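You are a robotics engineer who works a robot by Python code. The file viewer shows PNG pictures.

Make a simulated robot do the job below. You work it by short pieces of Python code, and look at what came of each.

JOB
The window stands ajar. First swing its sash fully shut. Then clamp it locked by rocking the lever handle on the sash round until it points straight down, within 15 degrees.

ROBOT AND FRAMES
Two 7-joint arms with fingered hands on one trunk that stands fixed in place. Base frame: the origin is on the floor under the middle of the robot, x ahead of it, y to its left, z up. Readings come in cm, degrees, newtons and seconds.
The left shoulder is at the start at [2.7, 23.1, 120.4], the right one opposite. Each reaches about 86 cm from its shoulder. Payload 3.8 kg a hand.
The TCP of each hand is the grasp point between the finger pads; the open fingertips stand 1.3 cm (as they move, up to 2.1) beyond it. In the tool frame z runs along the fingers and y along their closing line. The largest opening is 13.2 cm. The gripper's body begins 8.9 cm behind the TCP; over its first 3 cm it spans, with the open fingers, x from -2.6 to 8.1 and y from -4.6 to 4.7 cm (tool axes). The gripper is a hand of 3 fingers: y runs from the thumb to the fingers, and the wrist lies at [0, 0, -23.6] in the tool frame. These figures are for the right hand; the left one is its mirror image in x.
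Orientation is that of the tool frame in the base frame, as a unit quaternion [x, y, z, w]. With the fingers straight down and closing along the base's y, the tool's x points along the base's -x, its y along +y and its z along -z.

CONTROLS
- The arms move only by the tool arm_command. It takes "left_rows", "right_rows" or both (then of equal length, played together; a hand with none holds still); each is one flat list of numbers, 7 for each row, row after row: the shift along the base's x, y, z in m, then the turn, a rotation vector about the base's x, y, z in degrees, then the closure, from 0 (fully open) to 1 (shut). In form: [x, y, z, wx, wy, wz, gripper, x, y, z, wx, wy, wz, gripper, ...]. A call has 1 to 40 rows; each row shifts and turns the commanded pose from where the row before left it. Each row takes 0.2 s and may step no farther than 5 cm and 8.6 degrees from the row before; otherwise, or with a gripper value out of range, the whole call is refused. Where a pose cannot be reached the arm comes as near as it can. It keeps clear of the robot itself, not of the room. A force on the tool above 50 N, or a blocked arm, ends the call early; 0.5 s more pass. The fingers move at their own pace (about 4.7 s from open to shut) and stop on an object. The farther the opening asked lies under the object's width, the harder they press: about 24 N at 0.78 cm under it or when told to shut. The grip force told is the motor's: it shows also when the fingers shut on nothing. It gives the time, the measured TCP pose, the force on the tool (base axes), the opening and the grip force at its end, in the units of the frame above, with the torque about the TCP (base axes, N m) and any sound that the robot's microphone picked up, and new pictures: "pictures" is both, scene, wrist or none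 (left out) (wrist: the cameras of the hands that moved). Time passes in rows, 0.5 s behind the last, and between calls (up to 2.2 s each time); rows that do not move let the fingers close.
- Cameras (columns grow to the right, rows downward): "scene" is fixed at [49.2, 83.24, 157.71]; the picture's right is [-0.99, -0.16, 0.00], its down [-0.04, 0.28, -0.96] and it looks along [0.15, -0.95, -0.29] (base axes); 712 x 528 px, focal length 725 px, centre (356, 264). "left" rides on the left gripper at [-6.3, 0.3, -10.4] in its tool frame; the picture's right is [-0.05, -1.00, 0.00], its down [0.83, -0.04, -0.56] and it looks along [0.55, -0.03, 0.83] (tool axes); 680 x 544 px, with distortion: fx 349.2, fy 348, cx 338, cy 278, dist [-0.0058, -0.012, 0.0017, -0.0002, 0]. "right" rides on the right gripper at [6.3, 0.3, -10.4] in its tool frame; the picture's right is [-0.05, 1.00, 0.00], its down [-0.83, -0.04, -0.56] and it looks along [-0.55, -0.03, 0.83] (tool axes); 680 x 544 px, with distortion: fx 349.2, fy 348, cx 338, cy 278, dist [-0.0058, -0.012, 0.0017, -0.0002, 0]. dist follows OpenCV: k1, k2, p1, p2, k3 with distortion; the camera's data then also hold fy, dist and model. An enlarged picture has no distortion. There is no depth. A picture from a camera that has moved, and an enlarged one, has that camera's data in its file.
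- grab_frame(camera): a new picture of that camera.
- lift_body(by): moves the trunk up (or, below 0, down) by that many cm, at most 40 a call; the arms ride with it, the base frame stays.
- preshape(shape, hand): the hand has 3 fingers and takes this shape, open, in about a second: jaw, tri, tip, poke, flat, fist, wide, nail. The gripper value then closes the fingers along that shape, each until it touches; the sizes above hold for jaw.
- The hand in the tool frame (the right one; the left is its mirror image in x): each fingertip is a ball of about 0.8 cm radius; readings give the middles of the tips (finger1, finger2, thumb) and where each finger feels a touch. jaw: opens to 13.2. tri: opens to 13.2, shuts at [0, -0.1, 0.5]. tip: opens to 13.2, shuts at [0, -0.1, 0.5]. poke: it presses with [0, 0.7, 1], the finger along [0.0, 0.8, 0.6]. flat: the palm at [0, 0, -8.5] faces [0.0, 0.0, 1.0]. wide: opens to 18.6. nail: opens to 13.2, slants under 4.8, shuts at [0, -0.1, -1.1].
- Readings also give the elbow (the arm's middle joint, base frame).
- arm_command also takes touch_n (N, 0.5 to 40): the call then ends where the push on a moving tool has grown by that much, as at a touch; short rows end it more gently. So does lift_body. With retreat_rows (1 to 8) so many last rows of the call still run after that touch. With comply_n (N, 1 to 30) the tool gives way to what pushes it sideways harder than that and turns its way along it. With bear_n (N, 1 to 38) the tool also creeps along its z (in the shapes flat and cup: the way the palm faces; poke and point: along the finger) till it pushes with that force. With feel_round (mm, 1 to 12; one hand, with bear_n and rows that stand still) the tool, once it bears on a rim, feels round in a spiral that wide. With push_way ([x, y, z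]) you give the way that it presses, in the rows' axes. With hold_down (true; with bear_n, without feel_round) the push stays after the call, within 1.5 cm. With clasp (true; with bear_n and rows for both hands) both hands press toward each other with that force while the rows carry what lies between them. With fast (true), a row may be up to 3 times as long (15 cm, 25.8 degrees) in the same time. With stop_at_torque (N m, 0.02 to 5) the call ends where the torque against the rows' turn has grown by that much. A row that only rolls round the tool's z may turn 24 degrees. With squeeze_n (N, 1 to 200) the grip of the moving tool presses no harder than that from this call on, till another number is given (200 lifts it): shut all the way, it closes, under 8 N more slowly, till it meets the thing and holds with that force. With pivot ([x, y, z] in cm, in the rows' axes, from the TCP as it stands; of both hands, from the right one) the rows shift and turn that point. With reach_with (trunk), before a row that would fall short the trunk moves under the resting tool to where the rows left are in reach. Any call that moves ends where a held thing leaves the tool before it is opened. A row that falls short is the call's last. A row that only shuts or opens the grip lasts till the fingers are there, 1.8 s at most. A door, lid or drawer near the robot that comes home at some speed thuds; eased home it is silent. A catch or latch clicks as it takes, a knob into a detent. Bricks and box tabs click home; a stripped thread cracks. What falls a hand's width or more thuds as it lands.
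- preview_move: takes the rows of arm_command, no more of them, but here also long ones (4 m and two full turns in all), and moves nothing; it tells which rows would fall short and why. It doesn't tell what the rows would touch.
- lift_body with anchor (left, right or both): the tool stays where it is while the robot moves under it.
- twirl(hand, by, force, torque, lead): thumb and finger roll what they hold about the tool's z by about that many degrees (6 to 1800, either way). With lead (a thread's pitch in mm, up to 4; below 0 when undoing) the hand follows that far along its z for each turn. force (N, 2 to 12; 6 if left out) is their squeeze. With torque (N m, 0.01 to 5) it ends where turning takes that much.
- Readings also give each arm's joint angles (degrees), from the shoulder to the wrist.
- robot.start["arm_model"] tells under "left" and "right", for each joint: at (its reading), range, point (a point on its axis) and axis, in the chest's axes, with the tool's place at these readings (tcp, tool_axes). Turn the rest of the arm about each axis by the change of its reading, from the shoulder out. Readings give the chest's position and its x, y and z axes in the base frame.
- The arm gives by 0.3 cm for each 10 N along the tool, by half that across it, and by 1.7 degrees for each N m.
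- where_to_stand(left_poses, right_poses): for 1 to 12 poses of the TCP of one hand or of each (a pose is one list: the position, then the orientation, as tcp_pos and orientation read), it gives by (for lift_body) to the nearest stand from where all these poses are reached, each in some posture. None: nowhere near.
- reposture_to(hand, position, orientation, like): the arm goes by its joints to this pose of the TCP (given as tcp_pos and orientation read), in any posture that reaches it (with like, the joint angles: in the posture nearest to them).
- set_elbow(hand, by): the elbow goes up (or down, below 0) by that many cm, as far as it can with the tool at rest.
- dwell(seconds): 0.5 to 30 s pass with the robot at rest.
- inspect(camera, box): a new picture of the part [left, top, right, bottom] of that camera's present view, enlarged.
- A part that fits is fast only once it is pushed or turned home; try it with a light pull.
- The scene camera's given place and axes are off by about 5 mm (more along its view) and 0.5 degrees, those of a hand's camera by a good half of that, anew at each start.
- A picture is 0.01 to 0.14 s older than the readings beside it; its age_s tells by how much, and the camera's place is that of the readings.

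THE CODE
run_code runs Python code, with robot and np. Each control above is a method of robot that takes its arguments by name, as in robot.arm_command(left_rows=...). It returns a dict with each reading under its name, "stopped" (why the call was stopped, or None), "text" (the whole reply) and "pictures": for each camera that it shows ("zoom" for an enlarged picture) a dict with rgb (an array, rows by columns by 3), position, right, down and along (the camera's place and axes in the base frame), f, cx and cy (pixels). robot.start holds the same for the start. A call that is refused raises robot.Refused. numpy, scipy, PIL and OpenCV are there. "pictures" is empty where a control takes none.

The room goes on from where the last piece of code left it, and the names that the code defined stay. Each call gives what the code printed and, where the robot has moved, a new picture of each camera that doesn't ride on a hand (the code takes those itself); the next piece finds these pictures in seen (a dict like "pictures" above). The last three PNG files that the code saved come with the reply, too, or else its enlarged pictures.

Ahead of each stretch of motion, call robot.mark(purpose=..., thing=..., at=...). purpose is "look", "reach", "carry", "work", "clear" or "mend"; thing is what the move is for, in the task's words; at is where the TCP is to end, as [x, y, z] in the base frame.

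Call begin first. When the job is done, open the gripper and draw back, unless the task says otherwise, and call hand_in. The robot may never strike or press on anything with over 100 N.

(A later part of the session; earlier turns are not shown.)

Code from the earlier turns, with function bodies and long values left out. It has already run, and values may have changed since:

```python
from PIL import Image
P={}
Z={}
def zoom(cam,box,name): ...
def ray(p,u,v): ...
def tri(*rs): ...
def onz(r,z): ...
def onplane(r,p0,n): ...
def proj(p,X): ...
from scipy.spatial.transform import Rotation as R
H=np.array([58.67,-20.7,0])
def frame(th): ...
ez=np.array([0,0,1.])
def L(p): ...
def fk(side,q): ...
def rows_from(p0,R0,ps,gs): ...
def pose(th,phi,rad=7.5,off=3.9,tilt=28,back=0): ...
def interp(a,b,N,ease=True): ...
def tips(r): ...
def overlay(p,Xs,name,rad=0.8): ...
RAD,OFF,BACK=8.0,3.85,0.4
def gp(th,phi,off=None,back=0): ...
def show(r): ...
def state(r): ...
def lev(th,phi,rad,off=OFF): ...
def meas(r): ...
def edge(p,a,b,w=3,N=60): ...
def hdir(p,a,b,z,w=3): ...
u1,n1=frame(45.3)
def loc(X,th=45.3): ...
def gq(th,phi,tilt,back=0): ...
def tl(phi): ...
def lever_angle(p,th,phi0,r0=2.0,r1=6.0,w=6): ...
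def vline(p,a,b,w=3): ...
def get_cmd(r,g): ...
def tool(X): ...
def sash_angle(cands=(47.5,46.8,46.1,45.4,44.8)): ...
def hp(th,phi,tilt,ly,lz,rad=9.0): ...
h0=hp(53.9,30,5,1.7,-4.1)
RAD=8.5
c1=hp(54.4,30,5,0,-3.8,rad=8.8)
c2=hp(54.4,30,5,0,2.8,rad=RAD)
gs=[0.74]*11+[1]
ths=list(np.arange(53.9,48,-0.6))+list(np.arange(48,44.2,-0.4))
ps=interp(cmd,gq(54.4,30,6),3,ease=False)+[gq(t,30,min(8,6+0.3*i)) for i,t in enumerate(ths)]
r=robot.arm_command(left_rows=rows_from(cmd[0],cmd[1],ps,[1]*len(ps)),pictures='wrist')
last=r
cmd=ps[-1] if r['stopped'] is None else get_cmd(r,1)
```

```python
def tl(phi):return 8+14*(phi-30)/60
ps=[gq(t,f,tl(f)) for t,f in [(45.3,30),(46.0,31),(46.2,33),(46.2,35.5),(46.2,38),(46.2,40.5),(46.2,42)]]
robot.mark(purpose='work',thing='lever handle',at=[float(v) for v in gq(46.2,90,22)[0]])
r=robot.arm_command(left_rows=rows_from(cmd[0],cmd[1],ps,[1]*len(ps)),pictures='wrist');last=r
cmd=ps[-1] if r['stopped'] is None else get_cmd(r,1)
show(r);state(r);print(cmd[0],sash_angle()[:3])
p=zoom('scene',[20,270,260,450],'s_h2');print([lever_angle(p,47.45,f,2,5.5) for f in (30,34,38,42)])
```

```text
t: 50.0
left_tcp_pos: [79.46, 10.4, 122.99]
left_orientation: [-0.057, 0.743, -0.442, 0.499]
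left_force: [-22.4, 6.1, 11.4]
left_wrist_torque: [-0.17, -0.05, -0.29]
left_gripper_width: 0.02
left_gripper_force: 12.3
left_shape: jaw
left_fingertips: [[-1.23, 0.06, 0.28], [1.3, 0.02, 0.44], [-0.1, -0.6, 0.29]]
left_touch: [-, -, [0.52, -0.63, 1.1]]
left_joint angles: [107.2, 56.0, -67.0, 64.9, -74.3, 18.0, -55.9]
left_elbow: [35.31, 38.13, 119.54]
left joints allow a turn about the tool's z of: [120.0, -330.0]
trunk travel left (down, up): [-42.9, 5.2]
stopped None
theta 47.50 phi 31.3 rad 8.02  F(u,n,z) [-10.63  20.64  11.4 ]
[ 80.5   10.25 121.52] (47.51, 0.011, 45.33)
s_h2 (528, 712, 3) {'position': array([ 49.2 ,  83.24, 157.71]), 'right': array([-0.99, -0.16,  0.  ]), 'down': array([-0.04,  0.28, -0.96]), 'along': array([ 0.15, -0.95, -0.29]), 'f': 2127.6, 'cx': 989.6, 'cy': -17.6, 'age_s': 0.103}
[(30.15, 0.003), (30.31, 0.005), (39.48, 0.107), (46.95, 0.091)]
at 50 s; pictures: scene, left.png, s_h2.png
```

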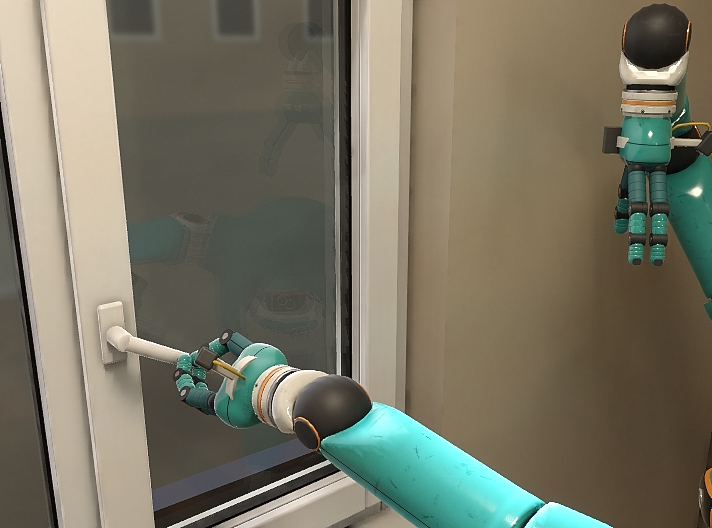

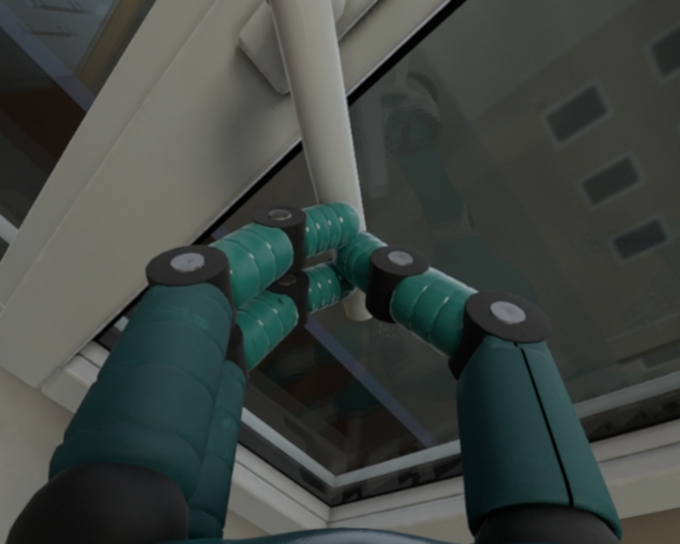

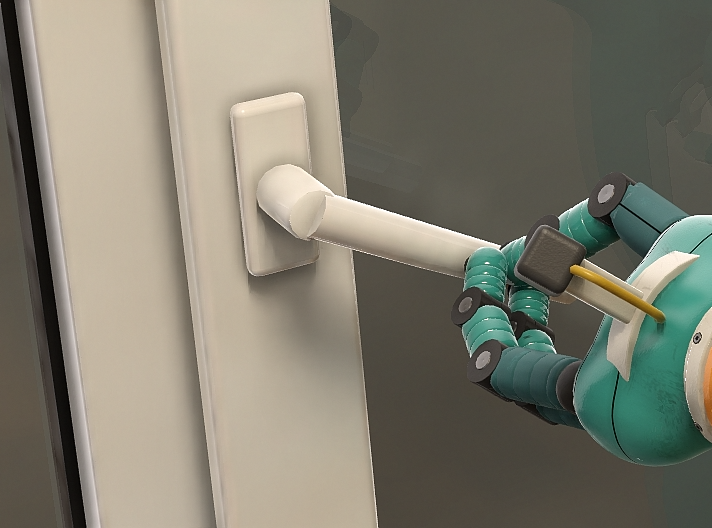

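```python
def in_sash(rr,th):
    o,d=rr;u,n=frame(th);return np.array([(o-H)@u,(o-H)@n,0]),np.array([d@u,d@n,0])
print('rear edge',tri(in_sash(vline(Z['s_keeper'],(300,5),(352,520),3),65.35),in_sash(vline(Z['s_now'],(250,335),(268,520),3),53.88)))
print('lip back',tri(in_sash(vline(Z['s_keeper'],(405,5),(453,520),3),65.35),in_sash(vline(Z['s_now'],(271,5),(323,520),3),53.88)))
K=H+45.6*u1-3*n1+127*ez
for nm in ('right','l1'):print(nm,proj(P[nm],K))
print(proj(Z['l_handle'],K))
zoom('scene',[290,0,460,130],'s_up');zoom('right',[250,240,350,320],'r_h');zoom('scene',[300,440,440,528],'s_lo');
```

```text
az [-61.44 -61.45 -61.45]
  az [-59.01 -59.01 -59.02]
rear edge (array([46.19, -7.3 ,  0.  ]), [0.0, 0.0])
  az [-63.39 -63.39 -63.4 ]
  az [-59.82 -59.83 -59.82]
lip back (array([47.24, -1.99,  0.  ]), [0.0, 0.0])
right [463.82 553.44]
l1 [437.47  65.13]
[492.41 136.77]
s_up (528, 712, 3) {'position': array([ 49.2 ,  83.24, 157.71]), 'right': array([-0.99, -0.16,  0.  ]), 'down': array([-0.04,  0.28, -0.96]), 'along': array([ 0.15, -0.95, -0.29]), 'f': 2946.0, 'cx': 278.8, 'cy': 1072.2, 'age_s': 0.103}
r_h (545, 680, 3) {'position': array([ 22.54,  -7.32, 145.52]), 'right': array([0.05, 1.  , 0.  ]), 'down': array([ 0.83, -0.05,  0.56]), 'along': array([ 0.56, -0.03, -0.83]), 'f': 2371.7, 'cx': 598.3, 'cy': 259.2, 'age_s': 0.087}
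s_lo (528, 712, 3) {'position': array([ 49.2 ,  83.24, 157.71]), 'right': array([-0.99, -0.16,  0.  ]), 'down': array([-0.04,  0.28, -0.96]), 'along': array([ 0.15, -0.95, -0.29]), 'f': 3688.8, 'cx': 284.8, 'cy': -814.6, 'age_s': 0.103}
at 50 s; pictures: s_up.png, r_h.png, s_lo.png
```

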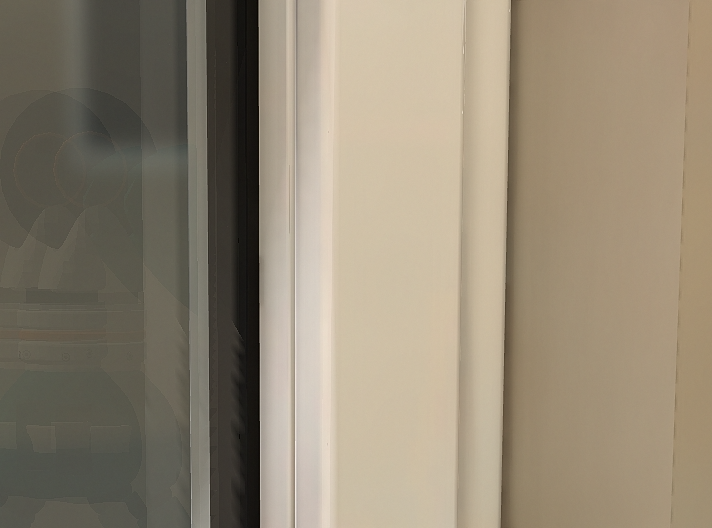

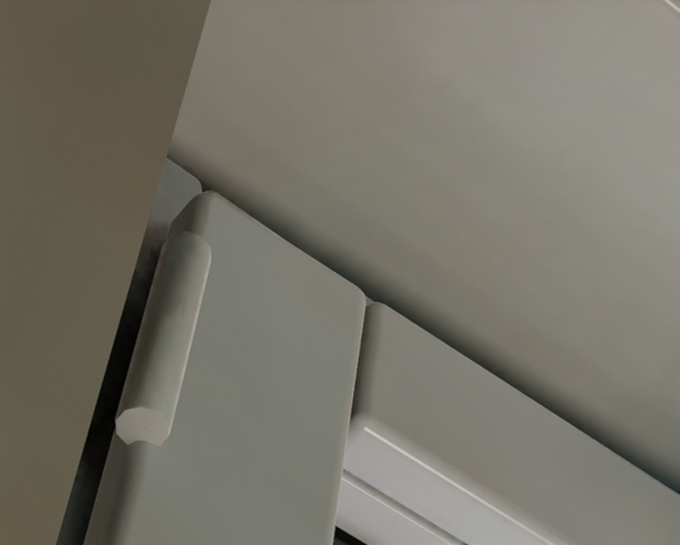

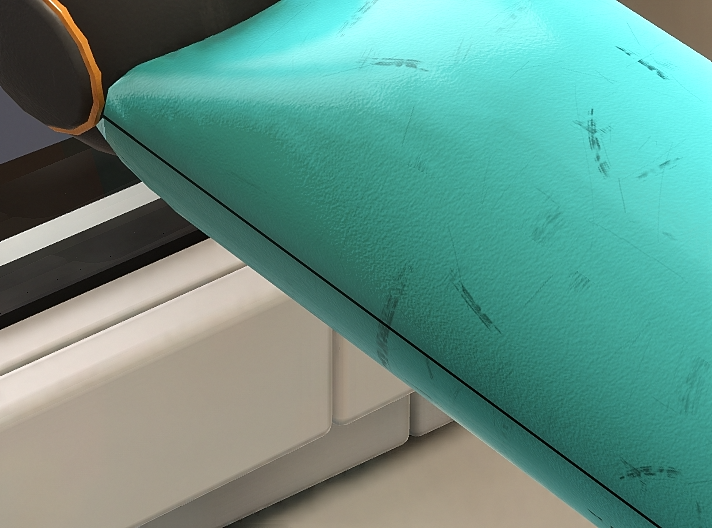

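```python
def tdir(th,phi):
    u,n=frame(th);p=np.radians(phi);return u*np.sin(p)-ez*np.cos(p)
def bp(th,phi,tilt,lead=0,push=0,ly=2.15,lz=0.85,rad=9.7):
    p,Rr=hp(th,phi,tilt,ly,lz,rad=rad)
    return p+lead*tdir(th,phi)-push*frame(th)[1],Rr
w1=hp(47.45,32,11,-0.3,2.1,rad=8.5)
w2=hp(47.45,30,15,1.3,2.15,rad=9.3)
w3=bp(47.45,30,18,lead=-0.25)
ps=interp(cmd,w1,4,ease=False)+interp(w1,w2,3,ease=False)+interp(w2,w3,3,ease=False)+[bp(47.45,30,18,lead=l,push=min(0.45,0.15+l*0.5)) for l in np.linspace(0.1,2.4,8)]
print(robot.preview_move(left_rows=rows_from(cmd[0],cmd[1],ps+[bp(45.3,f,18+4*(f-30)/60,2.5,0.5) for f in (30,45,60,75,90)],[1]*(len(ps)+5)))['text'])
robot.mark(purpose='work',thing='lever handle',at=[float(v) for v in ps[-1][0]])
r=robot.arm_command(left_rows=rows_from(cmd[0],cmd[1],ps,[1]*len(ps)),pictures='wrist');last=r
cmd=ps[-1] if r['stopped'] is None else get_cmd(r,1)
def report(r,phis):
    show(r);sa=sash_angle();th=45.3+sa[0]-sa[2];print('cmd',cmd[0],'sash',sa[:3],th)
    p=zoom('scene',[20,270,260,450],'s_h2');la=sorted([lever_angle(p,th,f,2,5.5) for f in phis],key=lambda a:a[1])[:2];print('lever',la)
    F=-np.array(r['left_force']);print('Ft %.1f push %.1f'%(F@tdir(th,la[0][0]),-F@frame(th)[1]))
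report(r,range(30,50,3))
```

```text
every row is in reach
left fingertips at the last pose, as now bent (base frame): [[87.7, 12.9, 118.4], [87.8, 12.9, 116.0], [87.5, 12.3, 117.2]]
t: 53.9
left_tcp_pos: [79.24, 7.61, 123.68]
left_orientation: [-0.159, 0.772, -0.436, 0.434]
left_force: [-14.9, -1.8, 17.7]
left_wrist_torque: [0.08, 0.12, 0.13]
left_gripper_width: 0.02
left_gripper_force: 3.1
left_shape: jaw
left_fingertips: [[-1.13, -0.34, 0.11], [1.17, -0.4, 0.19], [0.04, -0.99, 0.28]]
left_touch: [[-0.98, 0.72, 0.07], [0.96, 0.82, -0.02], -]
left_joint angles: [119.7, 53.5, -82.1, 62.8, -81.0, 22.3, -26.7]
left_elbow: [34.89, 35.18, 124.37]
left joints allow a turn about the tool's z of: [140.0, -300.0]
trunk travel left (down, up): [-42.9, 5.2]
stopped None
cmd [ 80.16   7.96 122.02] sash (47.52, 0.011, 45.35) 47.46999999999999
s_h2 (528, 712, 3) {'position': array([ 49.2 ,  83.24, 157.71]), 'right': array([-0.99, -0.16,  0.  ]), 'down': array([-0.04,  0.28, -0.96]), 'along': array([ 0.15, -0.95, -0.29]), 'f': 2127.6, 'cx': 989.6, 'cy': -17.6, 'age_s': 0.077}
lever [(30.17, 0.003), (30.18, 0.003)]
Ft 21.0 push 9.8
at 54 s; pictures: scene, left.png, s_h2.png
```

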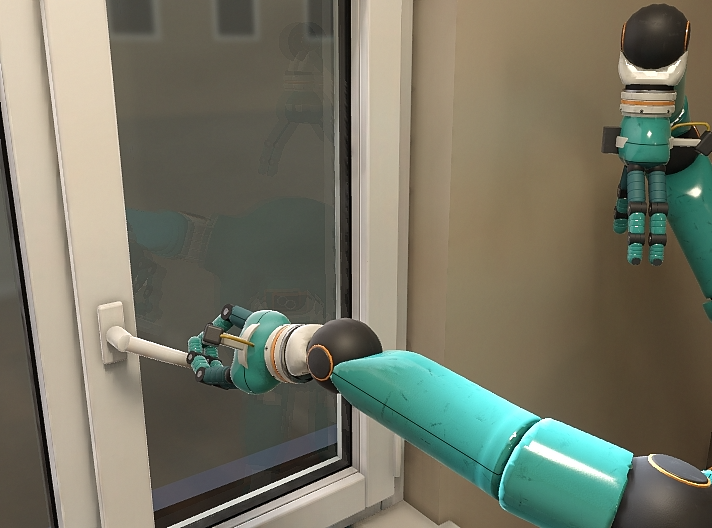

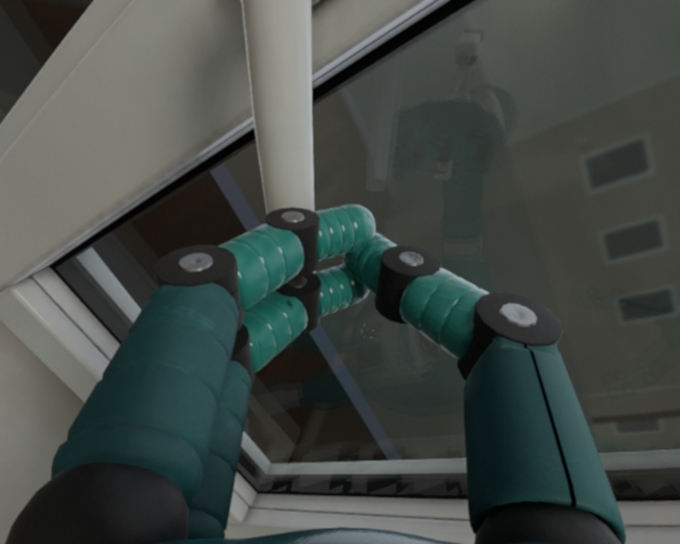

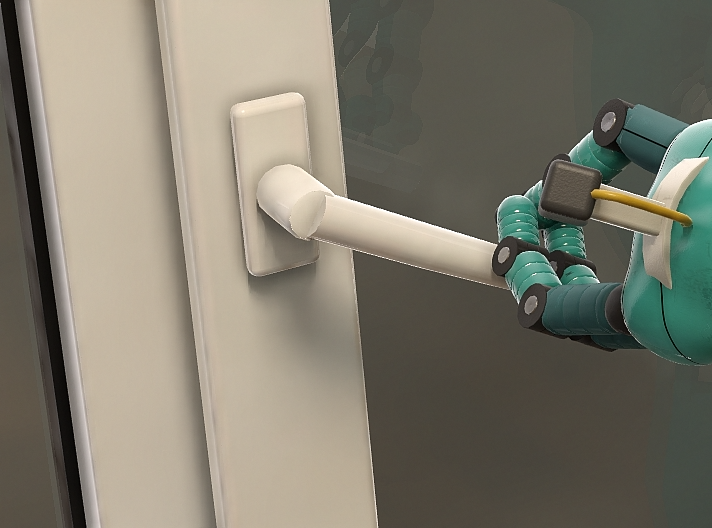

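```python
ps=[bp(47.45,30,18,lead=l,push=pu) for l,pu in zip(np.linspace(2.65,3.5,4),np.linspace(0.5,0.65,4))]
r=robot.arm_command(left_rows=rows_from(cmd[0],cmd[1],ps,[1]*len(ps)),pictures='wrist');last=r
cmd=ps[-1] if r['stopped'] is None else get_cmd(r,1)
report(r,range(30,56,3))
```

```text
t: 55.2
left_tcp_pos: [79.49, 7.77, 123.33]
left_orientation: [-0.158, 0.77, -0.438, 0.436]
left_force: [-22.4, -2.6, 24.0]
left_wrist_torque: [0.12, 0.2, 0.16]
left_gripper_width: 0.26
left_gripper_force: 3.3
left_shape: jaw
left_fingertips: [[-1.21, -0.59, -0.08], [1.16, -0.76, -0.25], [0.02, -1.25, 0.3]]
left_touch: [[-1.0, 0.51, -0.12], [1.03, 0.45, -0.11], -]
left_joint angles: [118.7, 53.2, -81.3, 62.3, -80.5, 21.7, -28.1]
left_elbow: [35.22, 35.28, 123.97]
left joints allow a turn about the tool's z of: [140.0, -300.0]
trunk travel left (down, up): [-42.9, 5.2]
stopped None
cmd [ 80.68   8.23 121.07] sash (47.49, 0.012, 45.31) 47.47999999999999
s_h2 (528, 712, 3) {'position': array([ 49.2 ,  83.24, 157.71]), 'right': array([-0.99, -0.16,  0.  ]), 'down': array([-0.04,  0.28, -0.96]), 'along': array([ 0.15, -0.95, -0.29]), 'f': 2127.6, 'cx': 989.6, 'cy': -17.6, 'age_s': 0.09}
lever [(30.19, 0.003), (30.22, 0.003)]
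Ft 29.3 push 14.8
at 55 s; pictures: scene, left.png, s_h2.png
```

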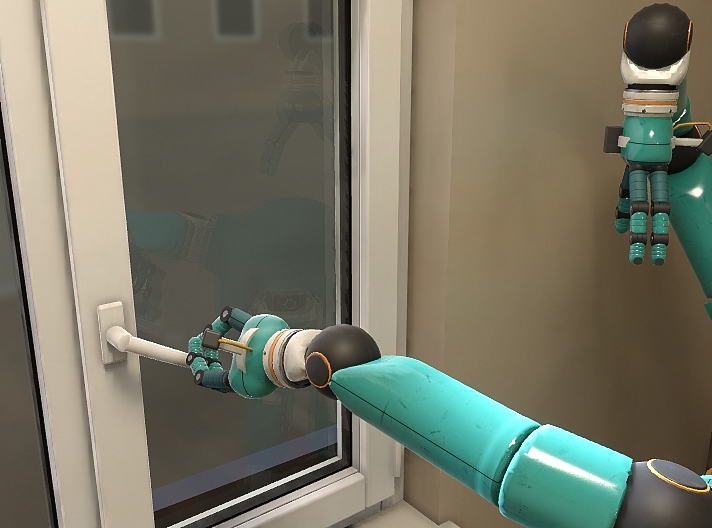

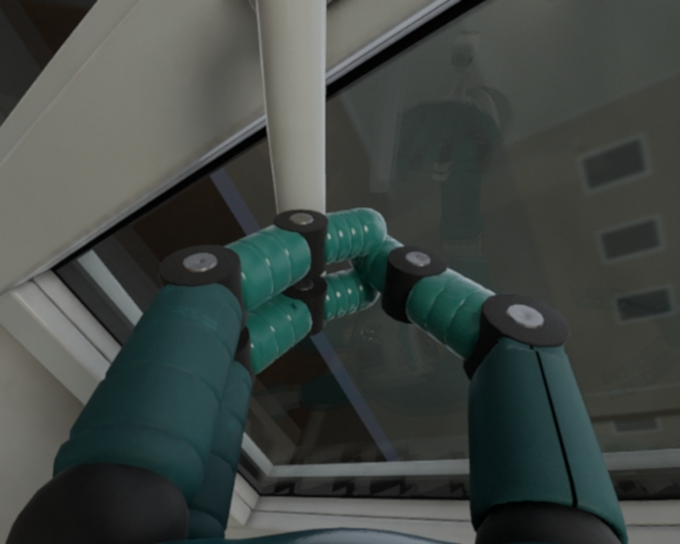

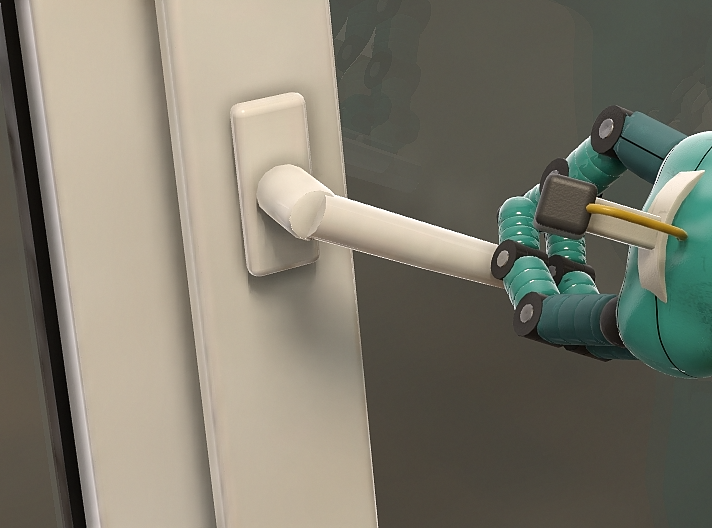

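```python
def enh(rgb,box,s=3,g=0.6):
    a=(255*(rgb[box[1]:box[3],box[0]:box[2]]/255.)**g).astype('uint8');return Image.fromarray(a).resize((int(a.shape[1]*s),int(a.shape[0]*s)),Image.LANCZOS)
enh(P['l1']['rgb'],(0,0,680,544),1.6).save('a.png')
enh(P['right']['rgb'],(180,170,560,544),2.6).rotate(180).save('b.png')
enh(Z['r_handle']['rgb'],(0,0,500,545),1.8).rotate(180).save('c.png')
```

```text
at 55 s; pictures: a.png, b.png, c.png
```

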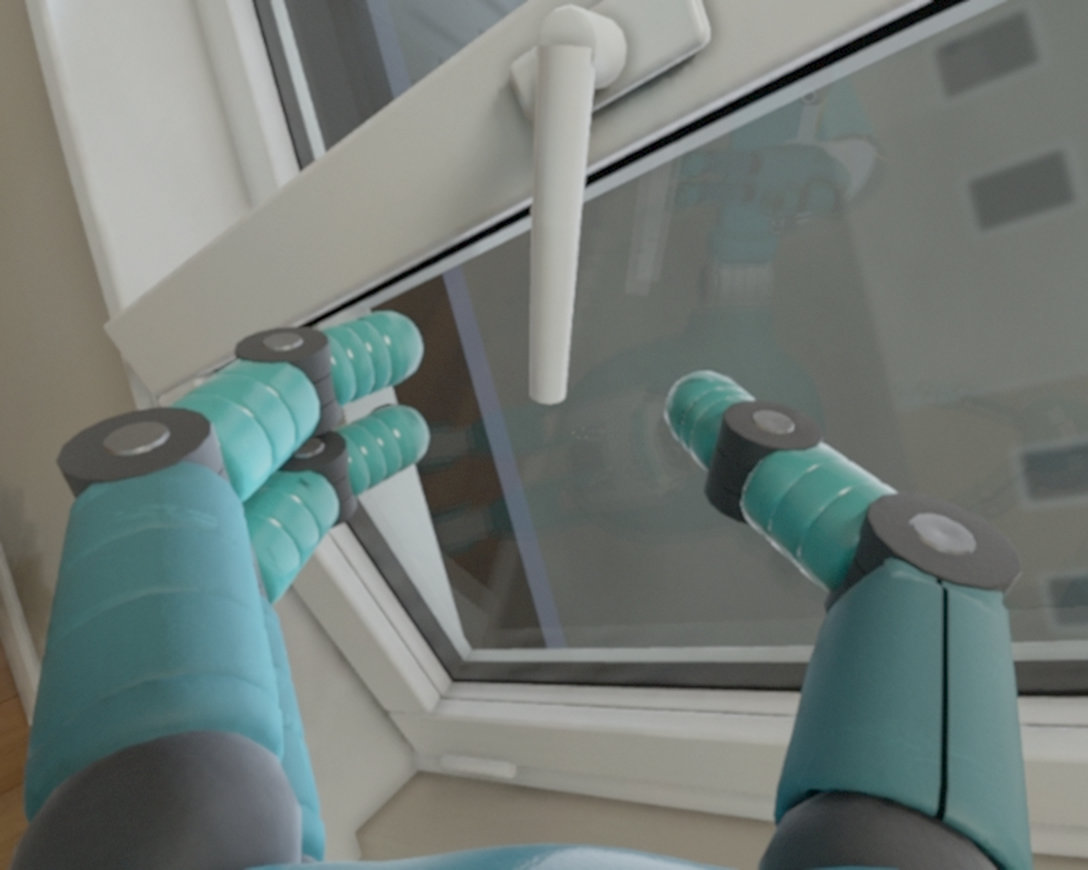

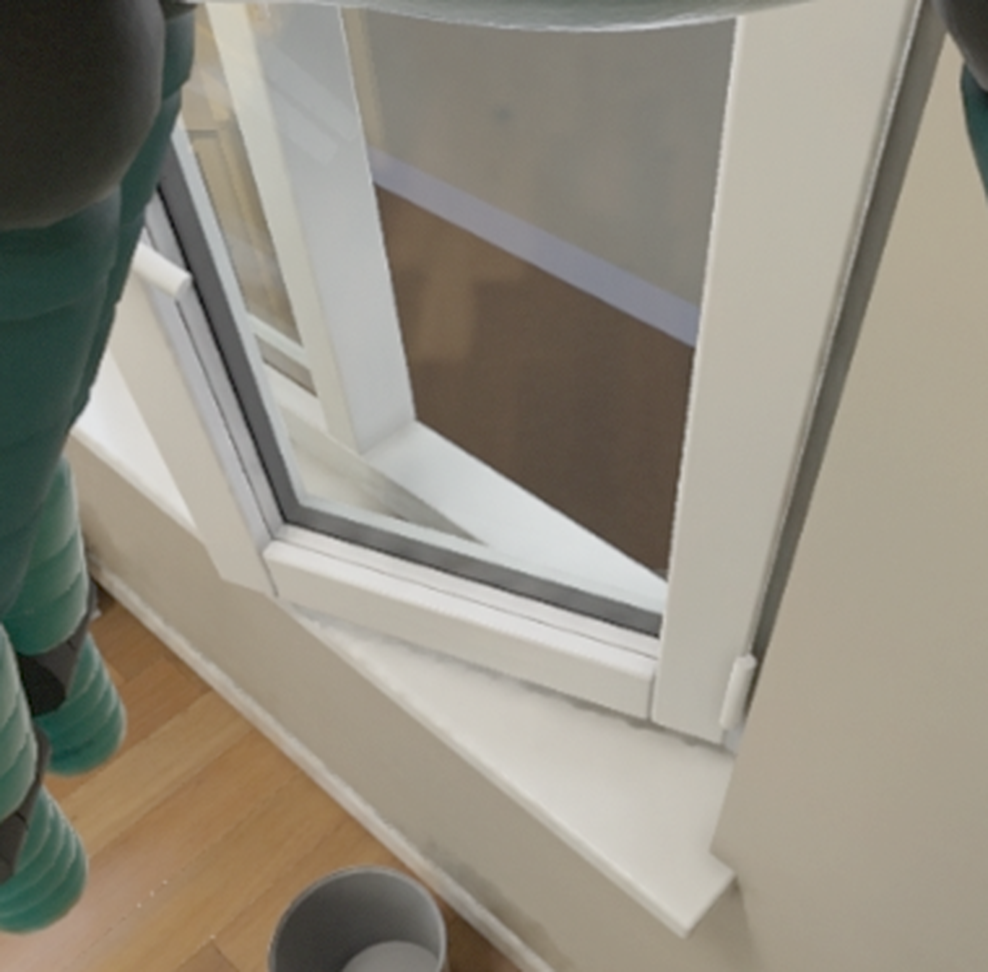

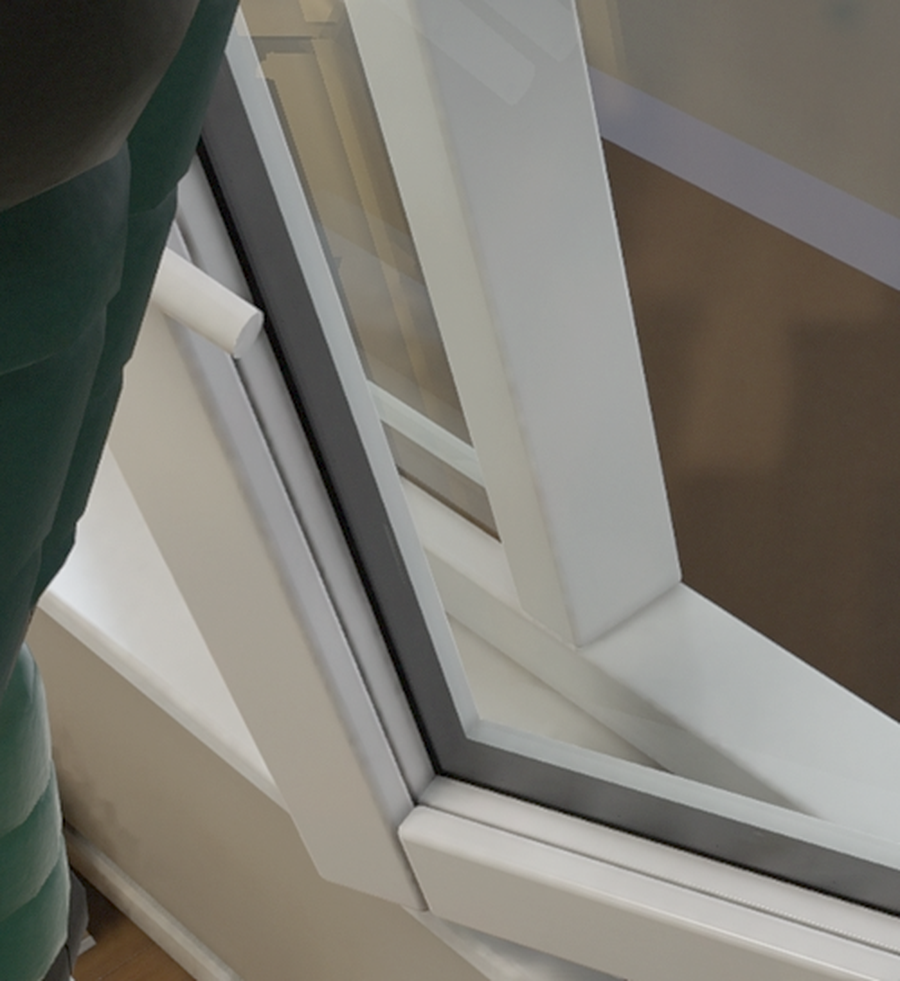

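```python
import glob,re
fs=sorted(glob.glob('*_zoom.png'),key=lambda s:int(s.split('_')[0]));print(len(fs))
ref=Z['s_h2']
for f in fs:
    a=np.array(Image.open(f).convert('RGB'))
    if a.shape!=ref['rgb'].shape:continue
    if np.abs(a[:,:150].astype(int)-ref['rgb'][:,:150]).mean()>6:continue
    p=dict(ref);p['rgb']=a
    E=edge(p,(331,10),(345,180),3,N=170);E2=edge(p,(357,300),(377,520),3,N=220)
    Lt=edge(p,(345,200),(455,232),4,N=110);Lb=edge(p,(350,249),(455,275),4,N=110)
    print(f,'stile x %.3f'%((E[:,0].mean()+E2[:,0].mean())/2),'lever y %.3f %.3f'%(Lt[:,1].mean(),Lb[:,1].mean()),lever_angle(p,47.47,30,2,5.5))
```

```text
0
at 55 s; pictures: none, as the robot has not moved
```

```python
Z['s_29']=robot.inspect(camera='scene',box=[40,280,170,380])['pictures']['zoom']
def fine(p):
    E=edge(p,(499,10),(521,280),3,N=270);E2=edge(p,(534,410),(544,520),3,N=110)
    Lt=edge(p,(520,303),(705,358),4,N=185);Lb=edge(p,(520,393),(705,441),4,N=185)
    return 'stile x %.3f'%((E[:,0].mean()+E2[:,0].mean())/2),'lever y %.3f %.3f'%(Lt[:,1].mean(),Lb[:,1].mean()),lever_angle(p,47.47,30,2,5.5)
for k in ('s_7N','s_12N','s_29'):print(k,fine(Z[k]))
d_=np.abs(Z['s_29']['rgb'].astype(int)-Z['s_12N']['rgb']).clip(0,60)*4;Image.fromarray(d_.astype('uint8')).save('diff.png')
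zoom('scene',[85,295,165,375],'s_hub');
```

```text
s_7N ('stile x 525.260', 'lever y 331.128 417.203', (30.18, 0.002))
s_12N ('stile x 525.254', 'lever y 331.122 417.197', (30.18, 0.002))
s_29 ('stile x 525.249', 'lever y 331.148 417.187', (30.19, 0.002))
s_hub (528, 712, 3) {'position': array([ 49.2 ,  83.24, 157.71]), 'right': array([-0.99, -0.16,  0.  ]), 'down': array([-0.04,  0.28, -0.96]), 'along': array([ 0.15, -0.95, -0.29]), 'f': 4787.2, 'cx': 1880.6, 'cy': -204.6, 'age_s': 0.09}
at 55 s; pictures: diff.png, s_hub.png
```

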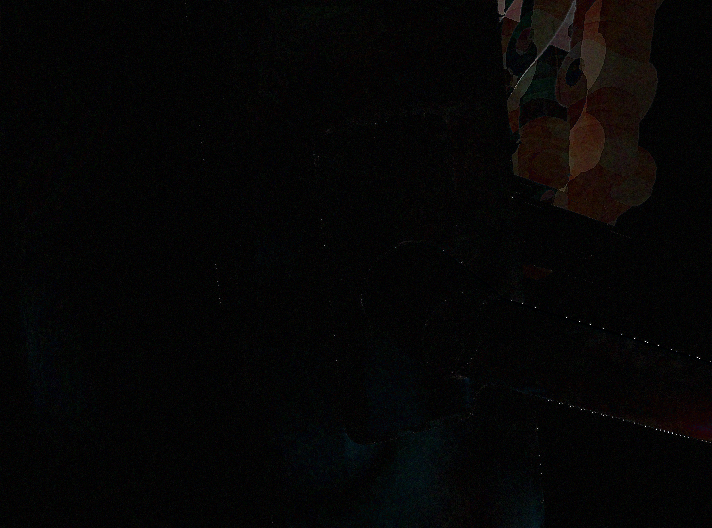

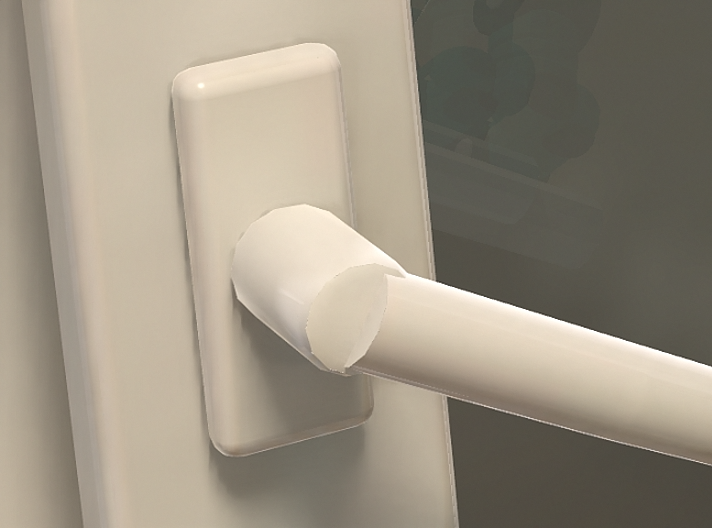

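```python
def lever_now(phis):
    sa=sash_angle();th=45.3+sa[0]-sa[2]
    p=robot.inspect(camera='scene',box=[20,270,260,450])['pictures']['zoom']
    return th,sorted([lever_angle(p,th,f,2,5.5) for f in phis],key=lambda a:a[1] if a[1]>0.0005 else 9)[0]
prev=(3.5,0.65,18)
for nxt in [(4.15,0.62,21),(4.8,0.6,24)]:
    ps=[bp(47.45,30,v[2],lead=v[0],push=v[1]) for v in np.linspace(prev,nxt,4)[1:]]
    r=robot.arm_command(left_rows=rows_from(cmd[0],cmd[1],ps,[1]*len(ps)),pictures='wrist');last=r
    cmd=ps[-1] if r['stopped'] is None else get_cmd(r,1);prev=nxt
    th,la=lever_now(range(30,62,3));print(nxt,r['left_force'],th,la)
    if r['stopped'] or la[0]>30.6 or np.linalg.norm(r['left_force'])<25:break
report(r,range(30,62,3))
```

```text
(4.15, 0.62, 21) [-24.6, -3.1, 24.6] 47.47999999999999 (31.63, 0.003)
t: 56.2
left_tcp_pos: [79.71, 7.75, 123.04]
left_orientation: [-0.169, 0.782, -0.417, 0.431]
left_force: [-24.6, -3.1, 24.6]
left_wrist_torque: [0.13, 0.14, 0.13]
left_gripper_width: 0.48
left_gripper_force: 3.3
left_shape: jaw
left_fingertips: [[-1.2, -0.82, -0.31], [1.22, -0.83, -0.19], [-0.06, -1.33, 0.27]]
left_touch: [[-1.09, 0.22, -0.12], [1.02, 0.28, -0.02], -]
left_joint angles: [120.4, 52.4, -83.3, 61.1, -81.9, 24.3, -25.3]
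left_elbow: [35.5, 34.29, 124.5]
left joints allow a turn about the tool's z of: [140.0, -290.0]
trunk travel left (down, up): [-42.9, 5.2]
stopped None
cmd [ 80.97   8.4  120.51] sash (47.49, 0.009, 45.31) 47.47999999999999
s_h2 (528, 712, 3) {'position': array([ 49.2 ,  83.24, 157.71]), 'right': array([-0.99, -0.16,  0.  ]), 'down': array([-0.04,  0.28, -0.96]), 'along': array([ 0.15, -0.95, -0.29]), 'f': 2127.6, 'cx': 989.6, 'cy': -17.6, 'age_s': 0.088}
lever [(31.63, 0.003), (31.64, 0.003)]
Ft 30.9 push 16.0
at 56 s; pictures: scene, left.png, s_h2.png
```

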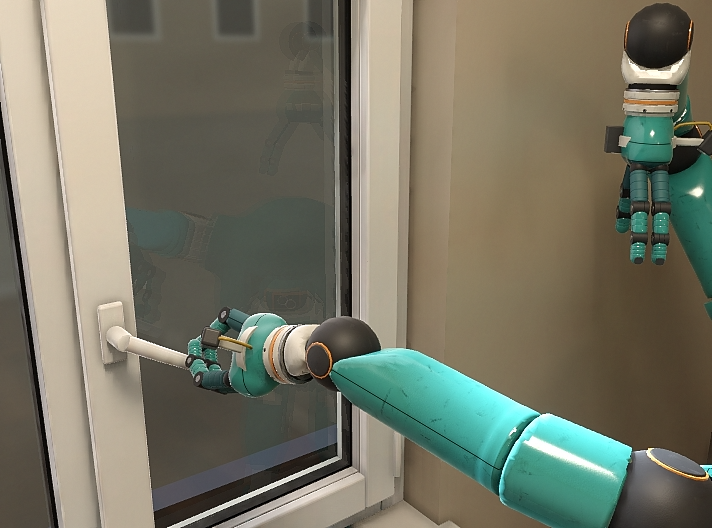

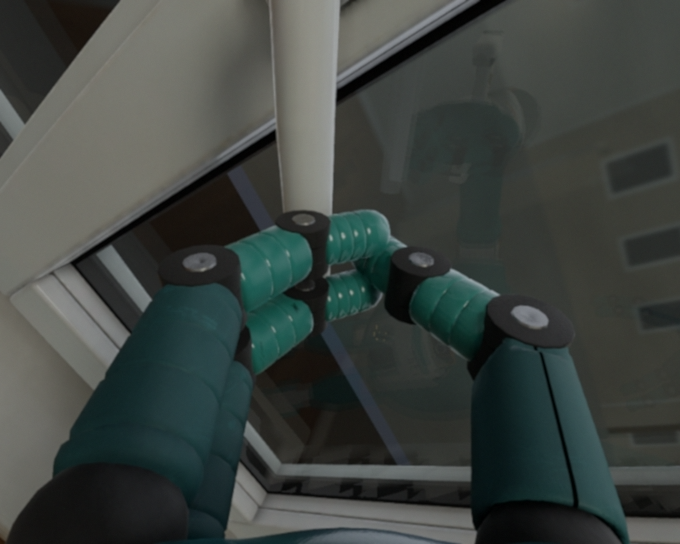

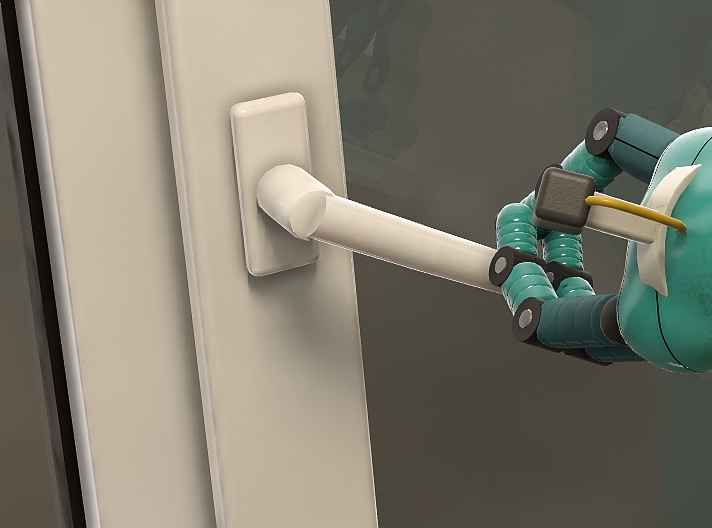

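```python
print(fine(robot.inspect(camera='scene',box=[40,280,170,380])['pictures']['zoom']))
def yp(th,phi,tilt,yaw,ly,lz,rad=9.8,lead=0,push=0):
    p,Rr=pose(th,phi,rad=rad,off=OFF,tilt=tilt)
    Rr=R.from_rotvec(-tdir(th,phi)*np.radians(yaw))*Rr
    return p-Rr.apply([0,ly,lz])+lead*tdir(th,phi)-push*frame(th)[1],Rr
F0=31.6
k1=yp(47.45,F0,21,0,1.9,1.45)
k2=yp(47.45,F0,18,2,1.5,2.6)
k3=yp(47.45,F0,12,7,0,2.6)
k4=yp(47.45,F0,9,11,0,-2.0)
k5=yp(47.6,F0,8,12,2.5,-3.7)
up1=interp(cmd,k1,6,ease=False)+interp(k1,k2,2,ease=False)+interp(k2,k3,6,ease=False)+interp(k3,k4,5,ease=False)+interp(k4,k5,4,ease=False)
g1=[1]*8+[0.76]*15
up2=[yp(47.6,F0,8,12,2.5,-3.7,lead=-l) for l in np.linspace(0.4,3.2,7)]+[yp(47.6,f,8-4*(F0-f)/F0,12+3*(F0-f)/F0,2.5,-3.7,lead=-3.2) for f in np.linspace(F0,-5,14)[1:]]
print(k5[1].as_matrix()[:,2],up2[-1][0],up2[-1][1].as_matrix()[:,2])
print(robot.preview_move(left_rows=rows_from(cmd[0],cmd[1],up1[::2]+up2,[1]*len(up1[::2]+up2)))['text'])
```

```text
('stile x 525.256', 'lever y 332.549 417.147', (31.59, 0.003))
[ 0.88 -0.47 -0.01] [ 82.66   5.79 133.17] [ 0.89 -0.46 -0.08]
every row is in reach
left fingertips at the last pose, as now bent (base frame): [[83.1, 6.9, 133.9], [82.1, 4.7, 134.0], [83.1, 5.6, 134.4]]
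at 56 s; pictures: scene, 196_zoom.png
```

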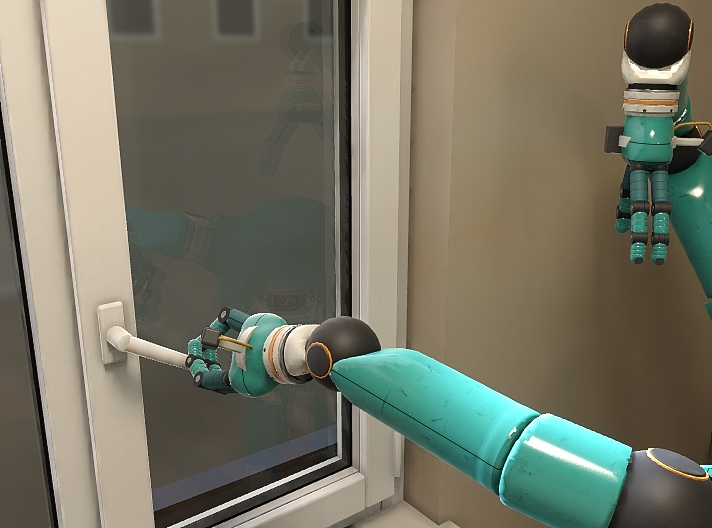

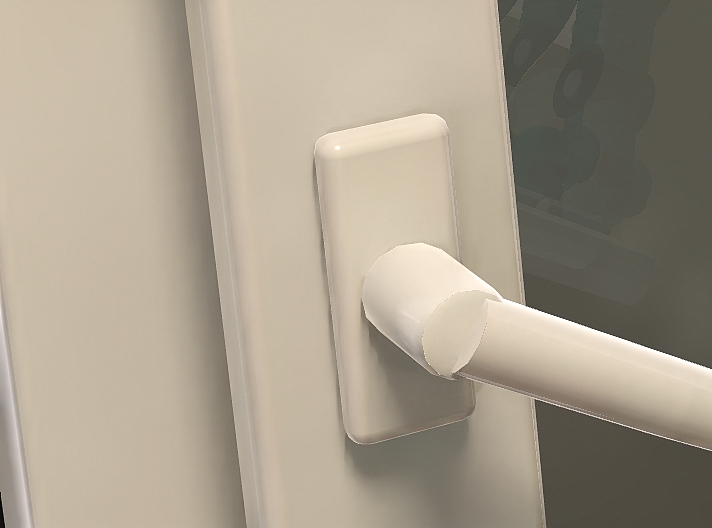

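```python
gl=loc(tri(ray(Z['s_hinge'],197,305),ray(Z['r_hinge'],292,435))[0],65.35);print('bead/gasket corner',gl)
assert gl[1]<-2.3
robot.mark(purpose='reach',thing='lever handle',at=[float(v) for v in k5[0]])
r=robot.arm_command(left_rows=rows_from(cmd[0],cmd[1],up1,g1),pictures='wrist');last=r
cmd=up1[-1] if r['stopped'] is None else get_cmd(r,0.76)
report(r,range(28,36,2))
```

```text
bead/gasket corner [ 6.86 -3.6  93.11]
t: 61.1
left_tcp_pos: [82.67, 5.22, 123.79]
left_orientation: [-0.181, 0.686, -0.478, 0.518]
left_force: [-0.3, 0.9, -0.2]
left_wrist_torque: [-0.02, -0.02, -0.01]
left_gripper_width: 3.29
left_gripper_force: 0.1
left_shape: jaw
left_fingertips: [[-1.29, 2.46, 0.49], [1.15, 2.35, 0.55], [-0.02, -2.67, 0.36]]
left_joint angles: [110.5, 46.5, -70.5, 61.6, -139.0, 14.9, 20.3]
left_elbow: [37.29, 33.21, 119.1]
left joints allow a turn about the tool's z of: [230.0, -240.0]
trunk travel left (down, up): [-42.9, 5.2]
stopped None
cmd [ 82.55   5.34 123.92] sash (47.59, 0.011, 45.39) 47.5
s_h2 (528, 712, 3) {'position': array([ 49.2 ,  83.24, 157.71]), 'right': array([-0.99, -0.16,  0.  ]), 'down': array([-0.04,  0.28, -0.96]), 'along': array([ 0.15, -0.95, -0.29]), 'f': 2127.6, 'cx': 989.6, 'cy': -17.6, 'age_s': 0.092}
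lever [(31.4, 0.009), (31.37, 0.01)]
Ft -0.4 push 0.8
at 61 s; pictures: scene, left.png, s_h2.png
```

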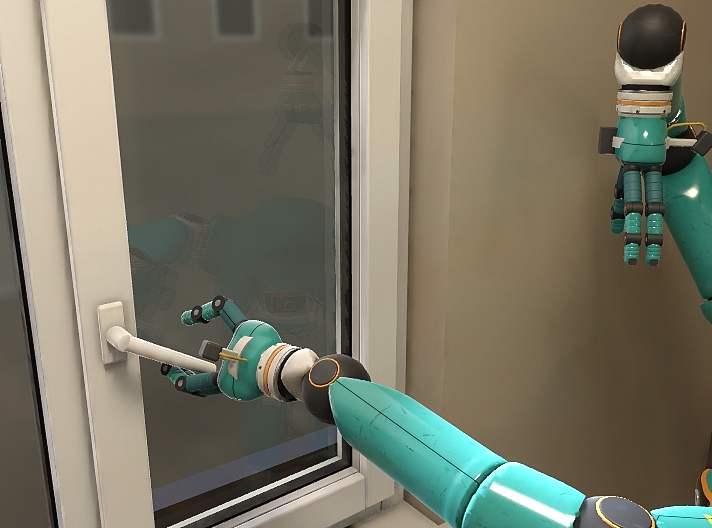

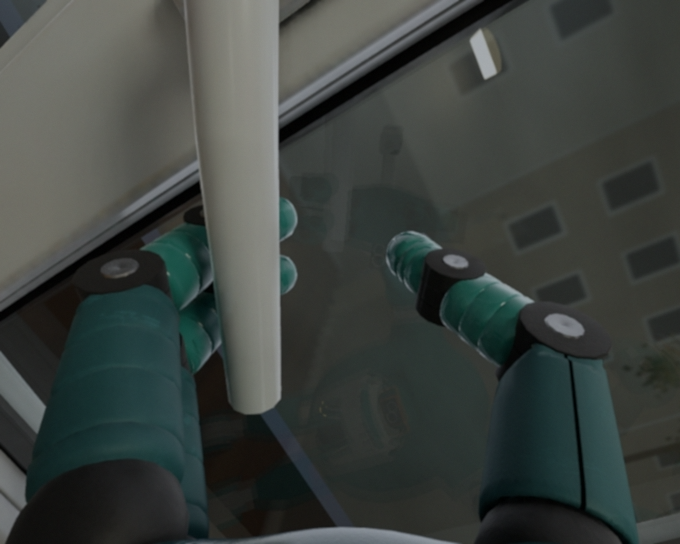

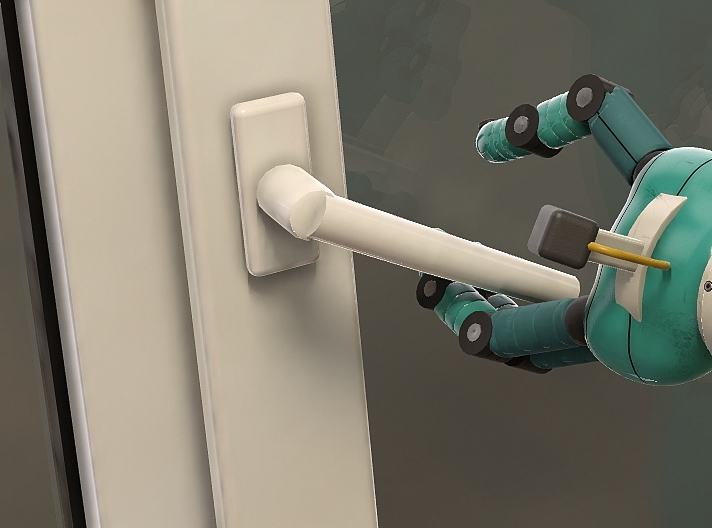

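```python
def upp(f,lead):return yp(47.7,f,8-4*(F0-f)/F0,12+3*(F0-f)/F0,2.5,-3.7,lead=-lead)
def go(ps,g,**kw):
    global cmd,last
    gs=g if isinstance(g,list) else [g]*len(ps)
    r=robot.arm_command(left_rows=rows_from(cmd[0],cmd[1],ps,gs),pictures='wrist',**kw);last=r
    cmd=ps[-1] if r['stopped'] is None else get_cmd(r,gs[-1])
    return r
robot.mark(purpose='work',thing='lever handle',at=[float(v) for v in upp(0,0.6)[0]])
r=go([upp(F0,l) for l in np.linspace(0.5,3.6,7)]+[upp(f,3.6) for f in (29,26.5)],0.76)
report(r,range(20,34,2))
```

```text
t: 63.4
left_tcp_pos: [82.29, 4.87, 125.73]
left_orientation: [-0.218, 0.679, -0.499, 0.493]
left_force: [1.7, 7.5, -34.0]
left_wrist_torque: [-0.84, -0.68, -0.23]
left_gripper_width: 3.59
left_gripper_force: 0.1
left_shape: jaw
left_fingertips: [[-1.23, 2.82, 0.45], [1.16, 2.57, 0.48], [-0.02, -2.67, 0.36]]
left_touch: [[-1.17, 4.08, -3.0], [1.1, 4.12, -3.44], -]
left_joint angles: [113.0, 47.0, -70.9, 62.8, -135.9, 17.8, 24.3]
left_elbow: [37.26, 32.99, 120.73]
left joints allow a turn about the tool's z of: [250.0, -230.0]
trunk travel left (down, up): [-42.9, 5.2]
stopped None
cmd [ 81.25   4.05 127.98] sash (47.46, 0.01, 45.28) 47.47999999999999
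s_h2 (528, 712, 3) {'position': array([ 49.2 ,  83.24, 157.71]), 'right': array([-0.99, -0.16,  0.  ]), 'down': array([-0.04,  0.28, -0.96]), 'along': array([ 0.15, -0.95, -0.29]), 'f': 2127.6, 'cx': 989.6, 'cy': -17.6, 'age_s': 0.103}
lever [(25.22, 0.004), (25.24, 0.004)]
Ft -33.6 push 3.8
at 63 s; pictures: scene, left.png, s_h2.png
```

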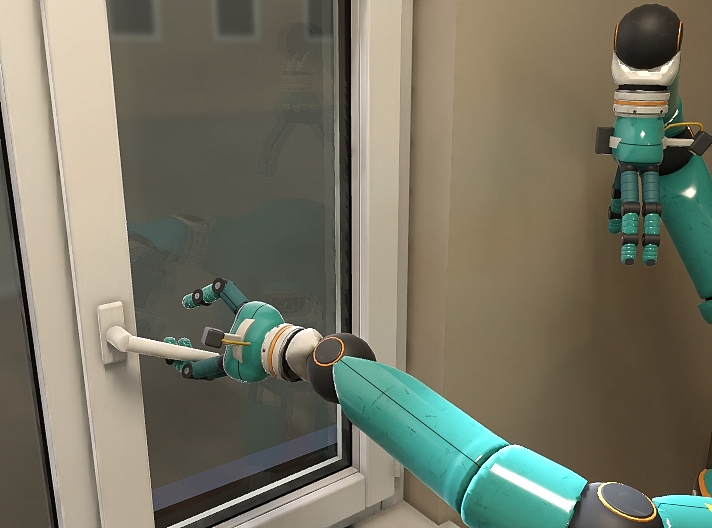

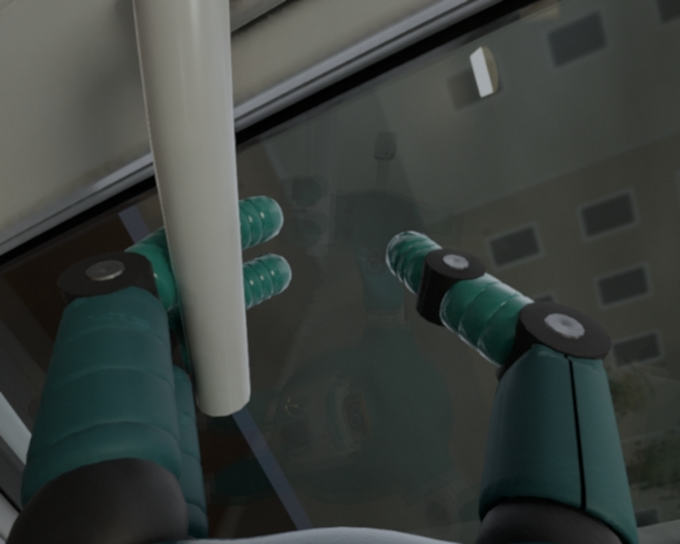

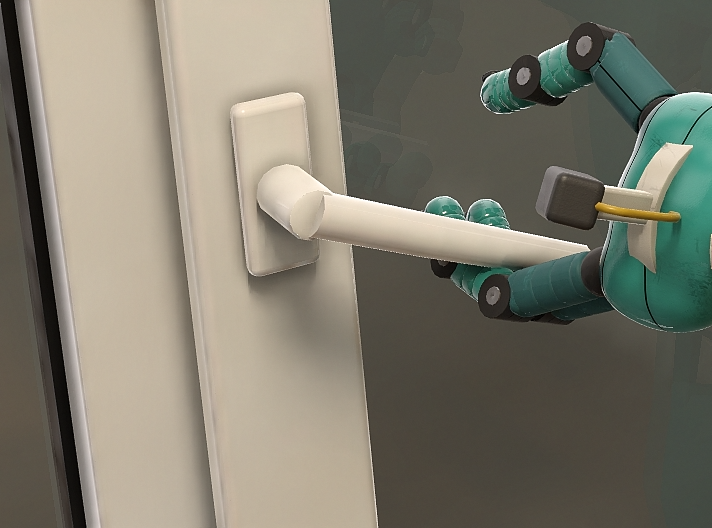

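```python
r=go([upp(f,l) for f,l in zip(np.linspace(24,2.5,9),np.linspace(3.6,3.45,9))],0.76)
report(r,range(-8,14,2))
```

```text
t: 65.7
left_tcp_pos: [83.1, 4.93, 130.01]
left_orientation: [-0.36, 0.629, -0.577, 0.375]
left_force: [-4.4, -4.1, -44.5]
left_wrist_torque: [-1.2, -0.98, 0.17]
left_gripper_width: 3.55
left_gripper_force: 0.0
left_shape: jaw
left_fingertips: [[-1.23, 2.82, 0.45], [1.16, 2.57, 0.48], [-0.02, -2.67, 0.36]]
left_touch: [[-1.16, 4.27, -3.07], [1.08, 4.29, -3.63], -]
left_joint angles: [119.3, 44.8, -72.7, 54.2, -112.4, 19.7, 26.9]
left_elbow: [36.7, 30.72, 123.6]
left joints allow a turn about the tool's z of: [200.0, -200.0]
trunk travel left (down, up): [-42.9, 5.2]
stopped None
cmd [ 82.12   5.22 132.22] sash (46.69, 0.011, 45.36) 46.629999999999995
s_h2 (528, 712, 3) {'position': array([ 49.2 ,  83.24, 157.71]), 'right': array([-0.99, -0.16,  0.  ]), 'down': array([-0.04,  0.28, -0.96]), 'along': array([ 0.15, -0.95, -0.29]), 'f': 2127.6, 'cx': 989.6, 'cy': -17.6, 'age_s': 0.098}
lever [(0.32, 0.004), (0.32, 0.004)]
Ft -44.5 push 0.4
at 66 s; pictures: scene, left.png, s_h2.png
```

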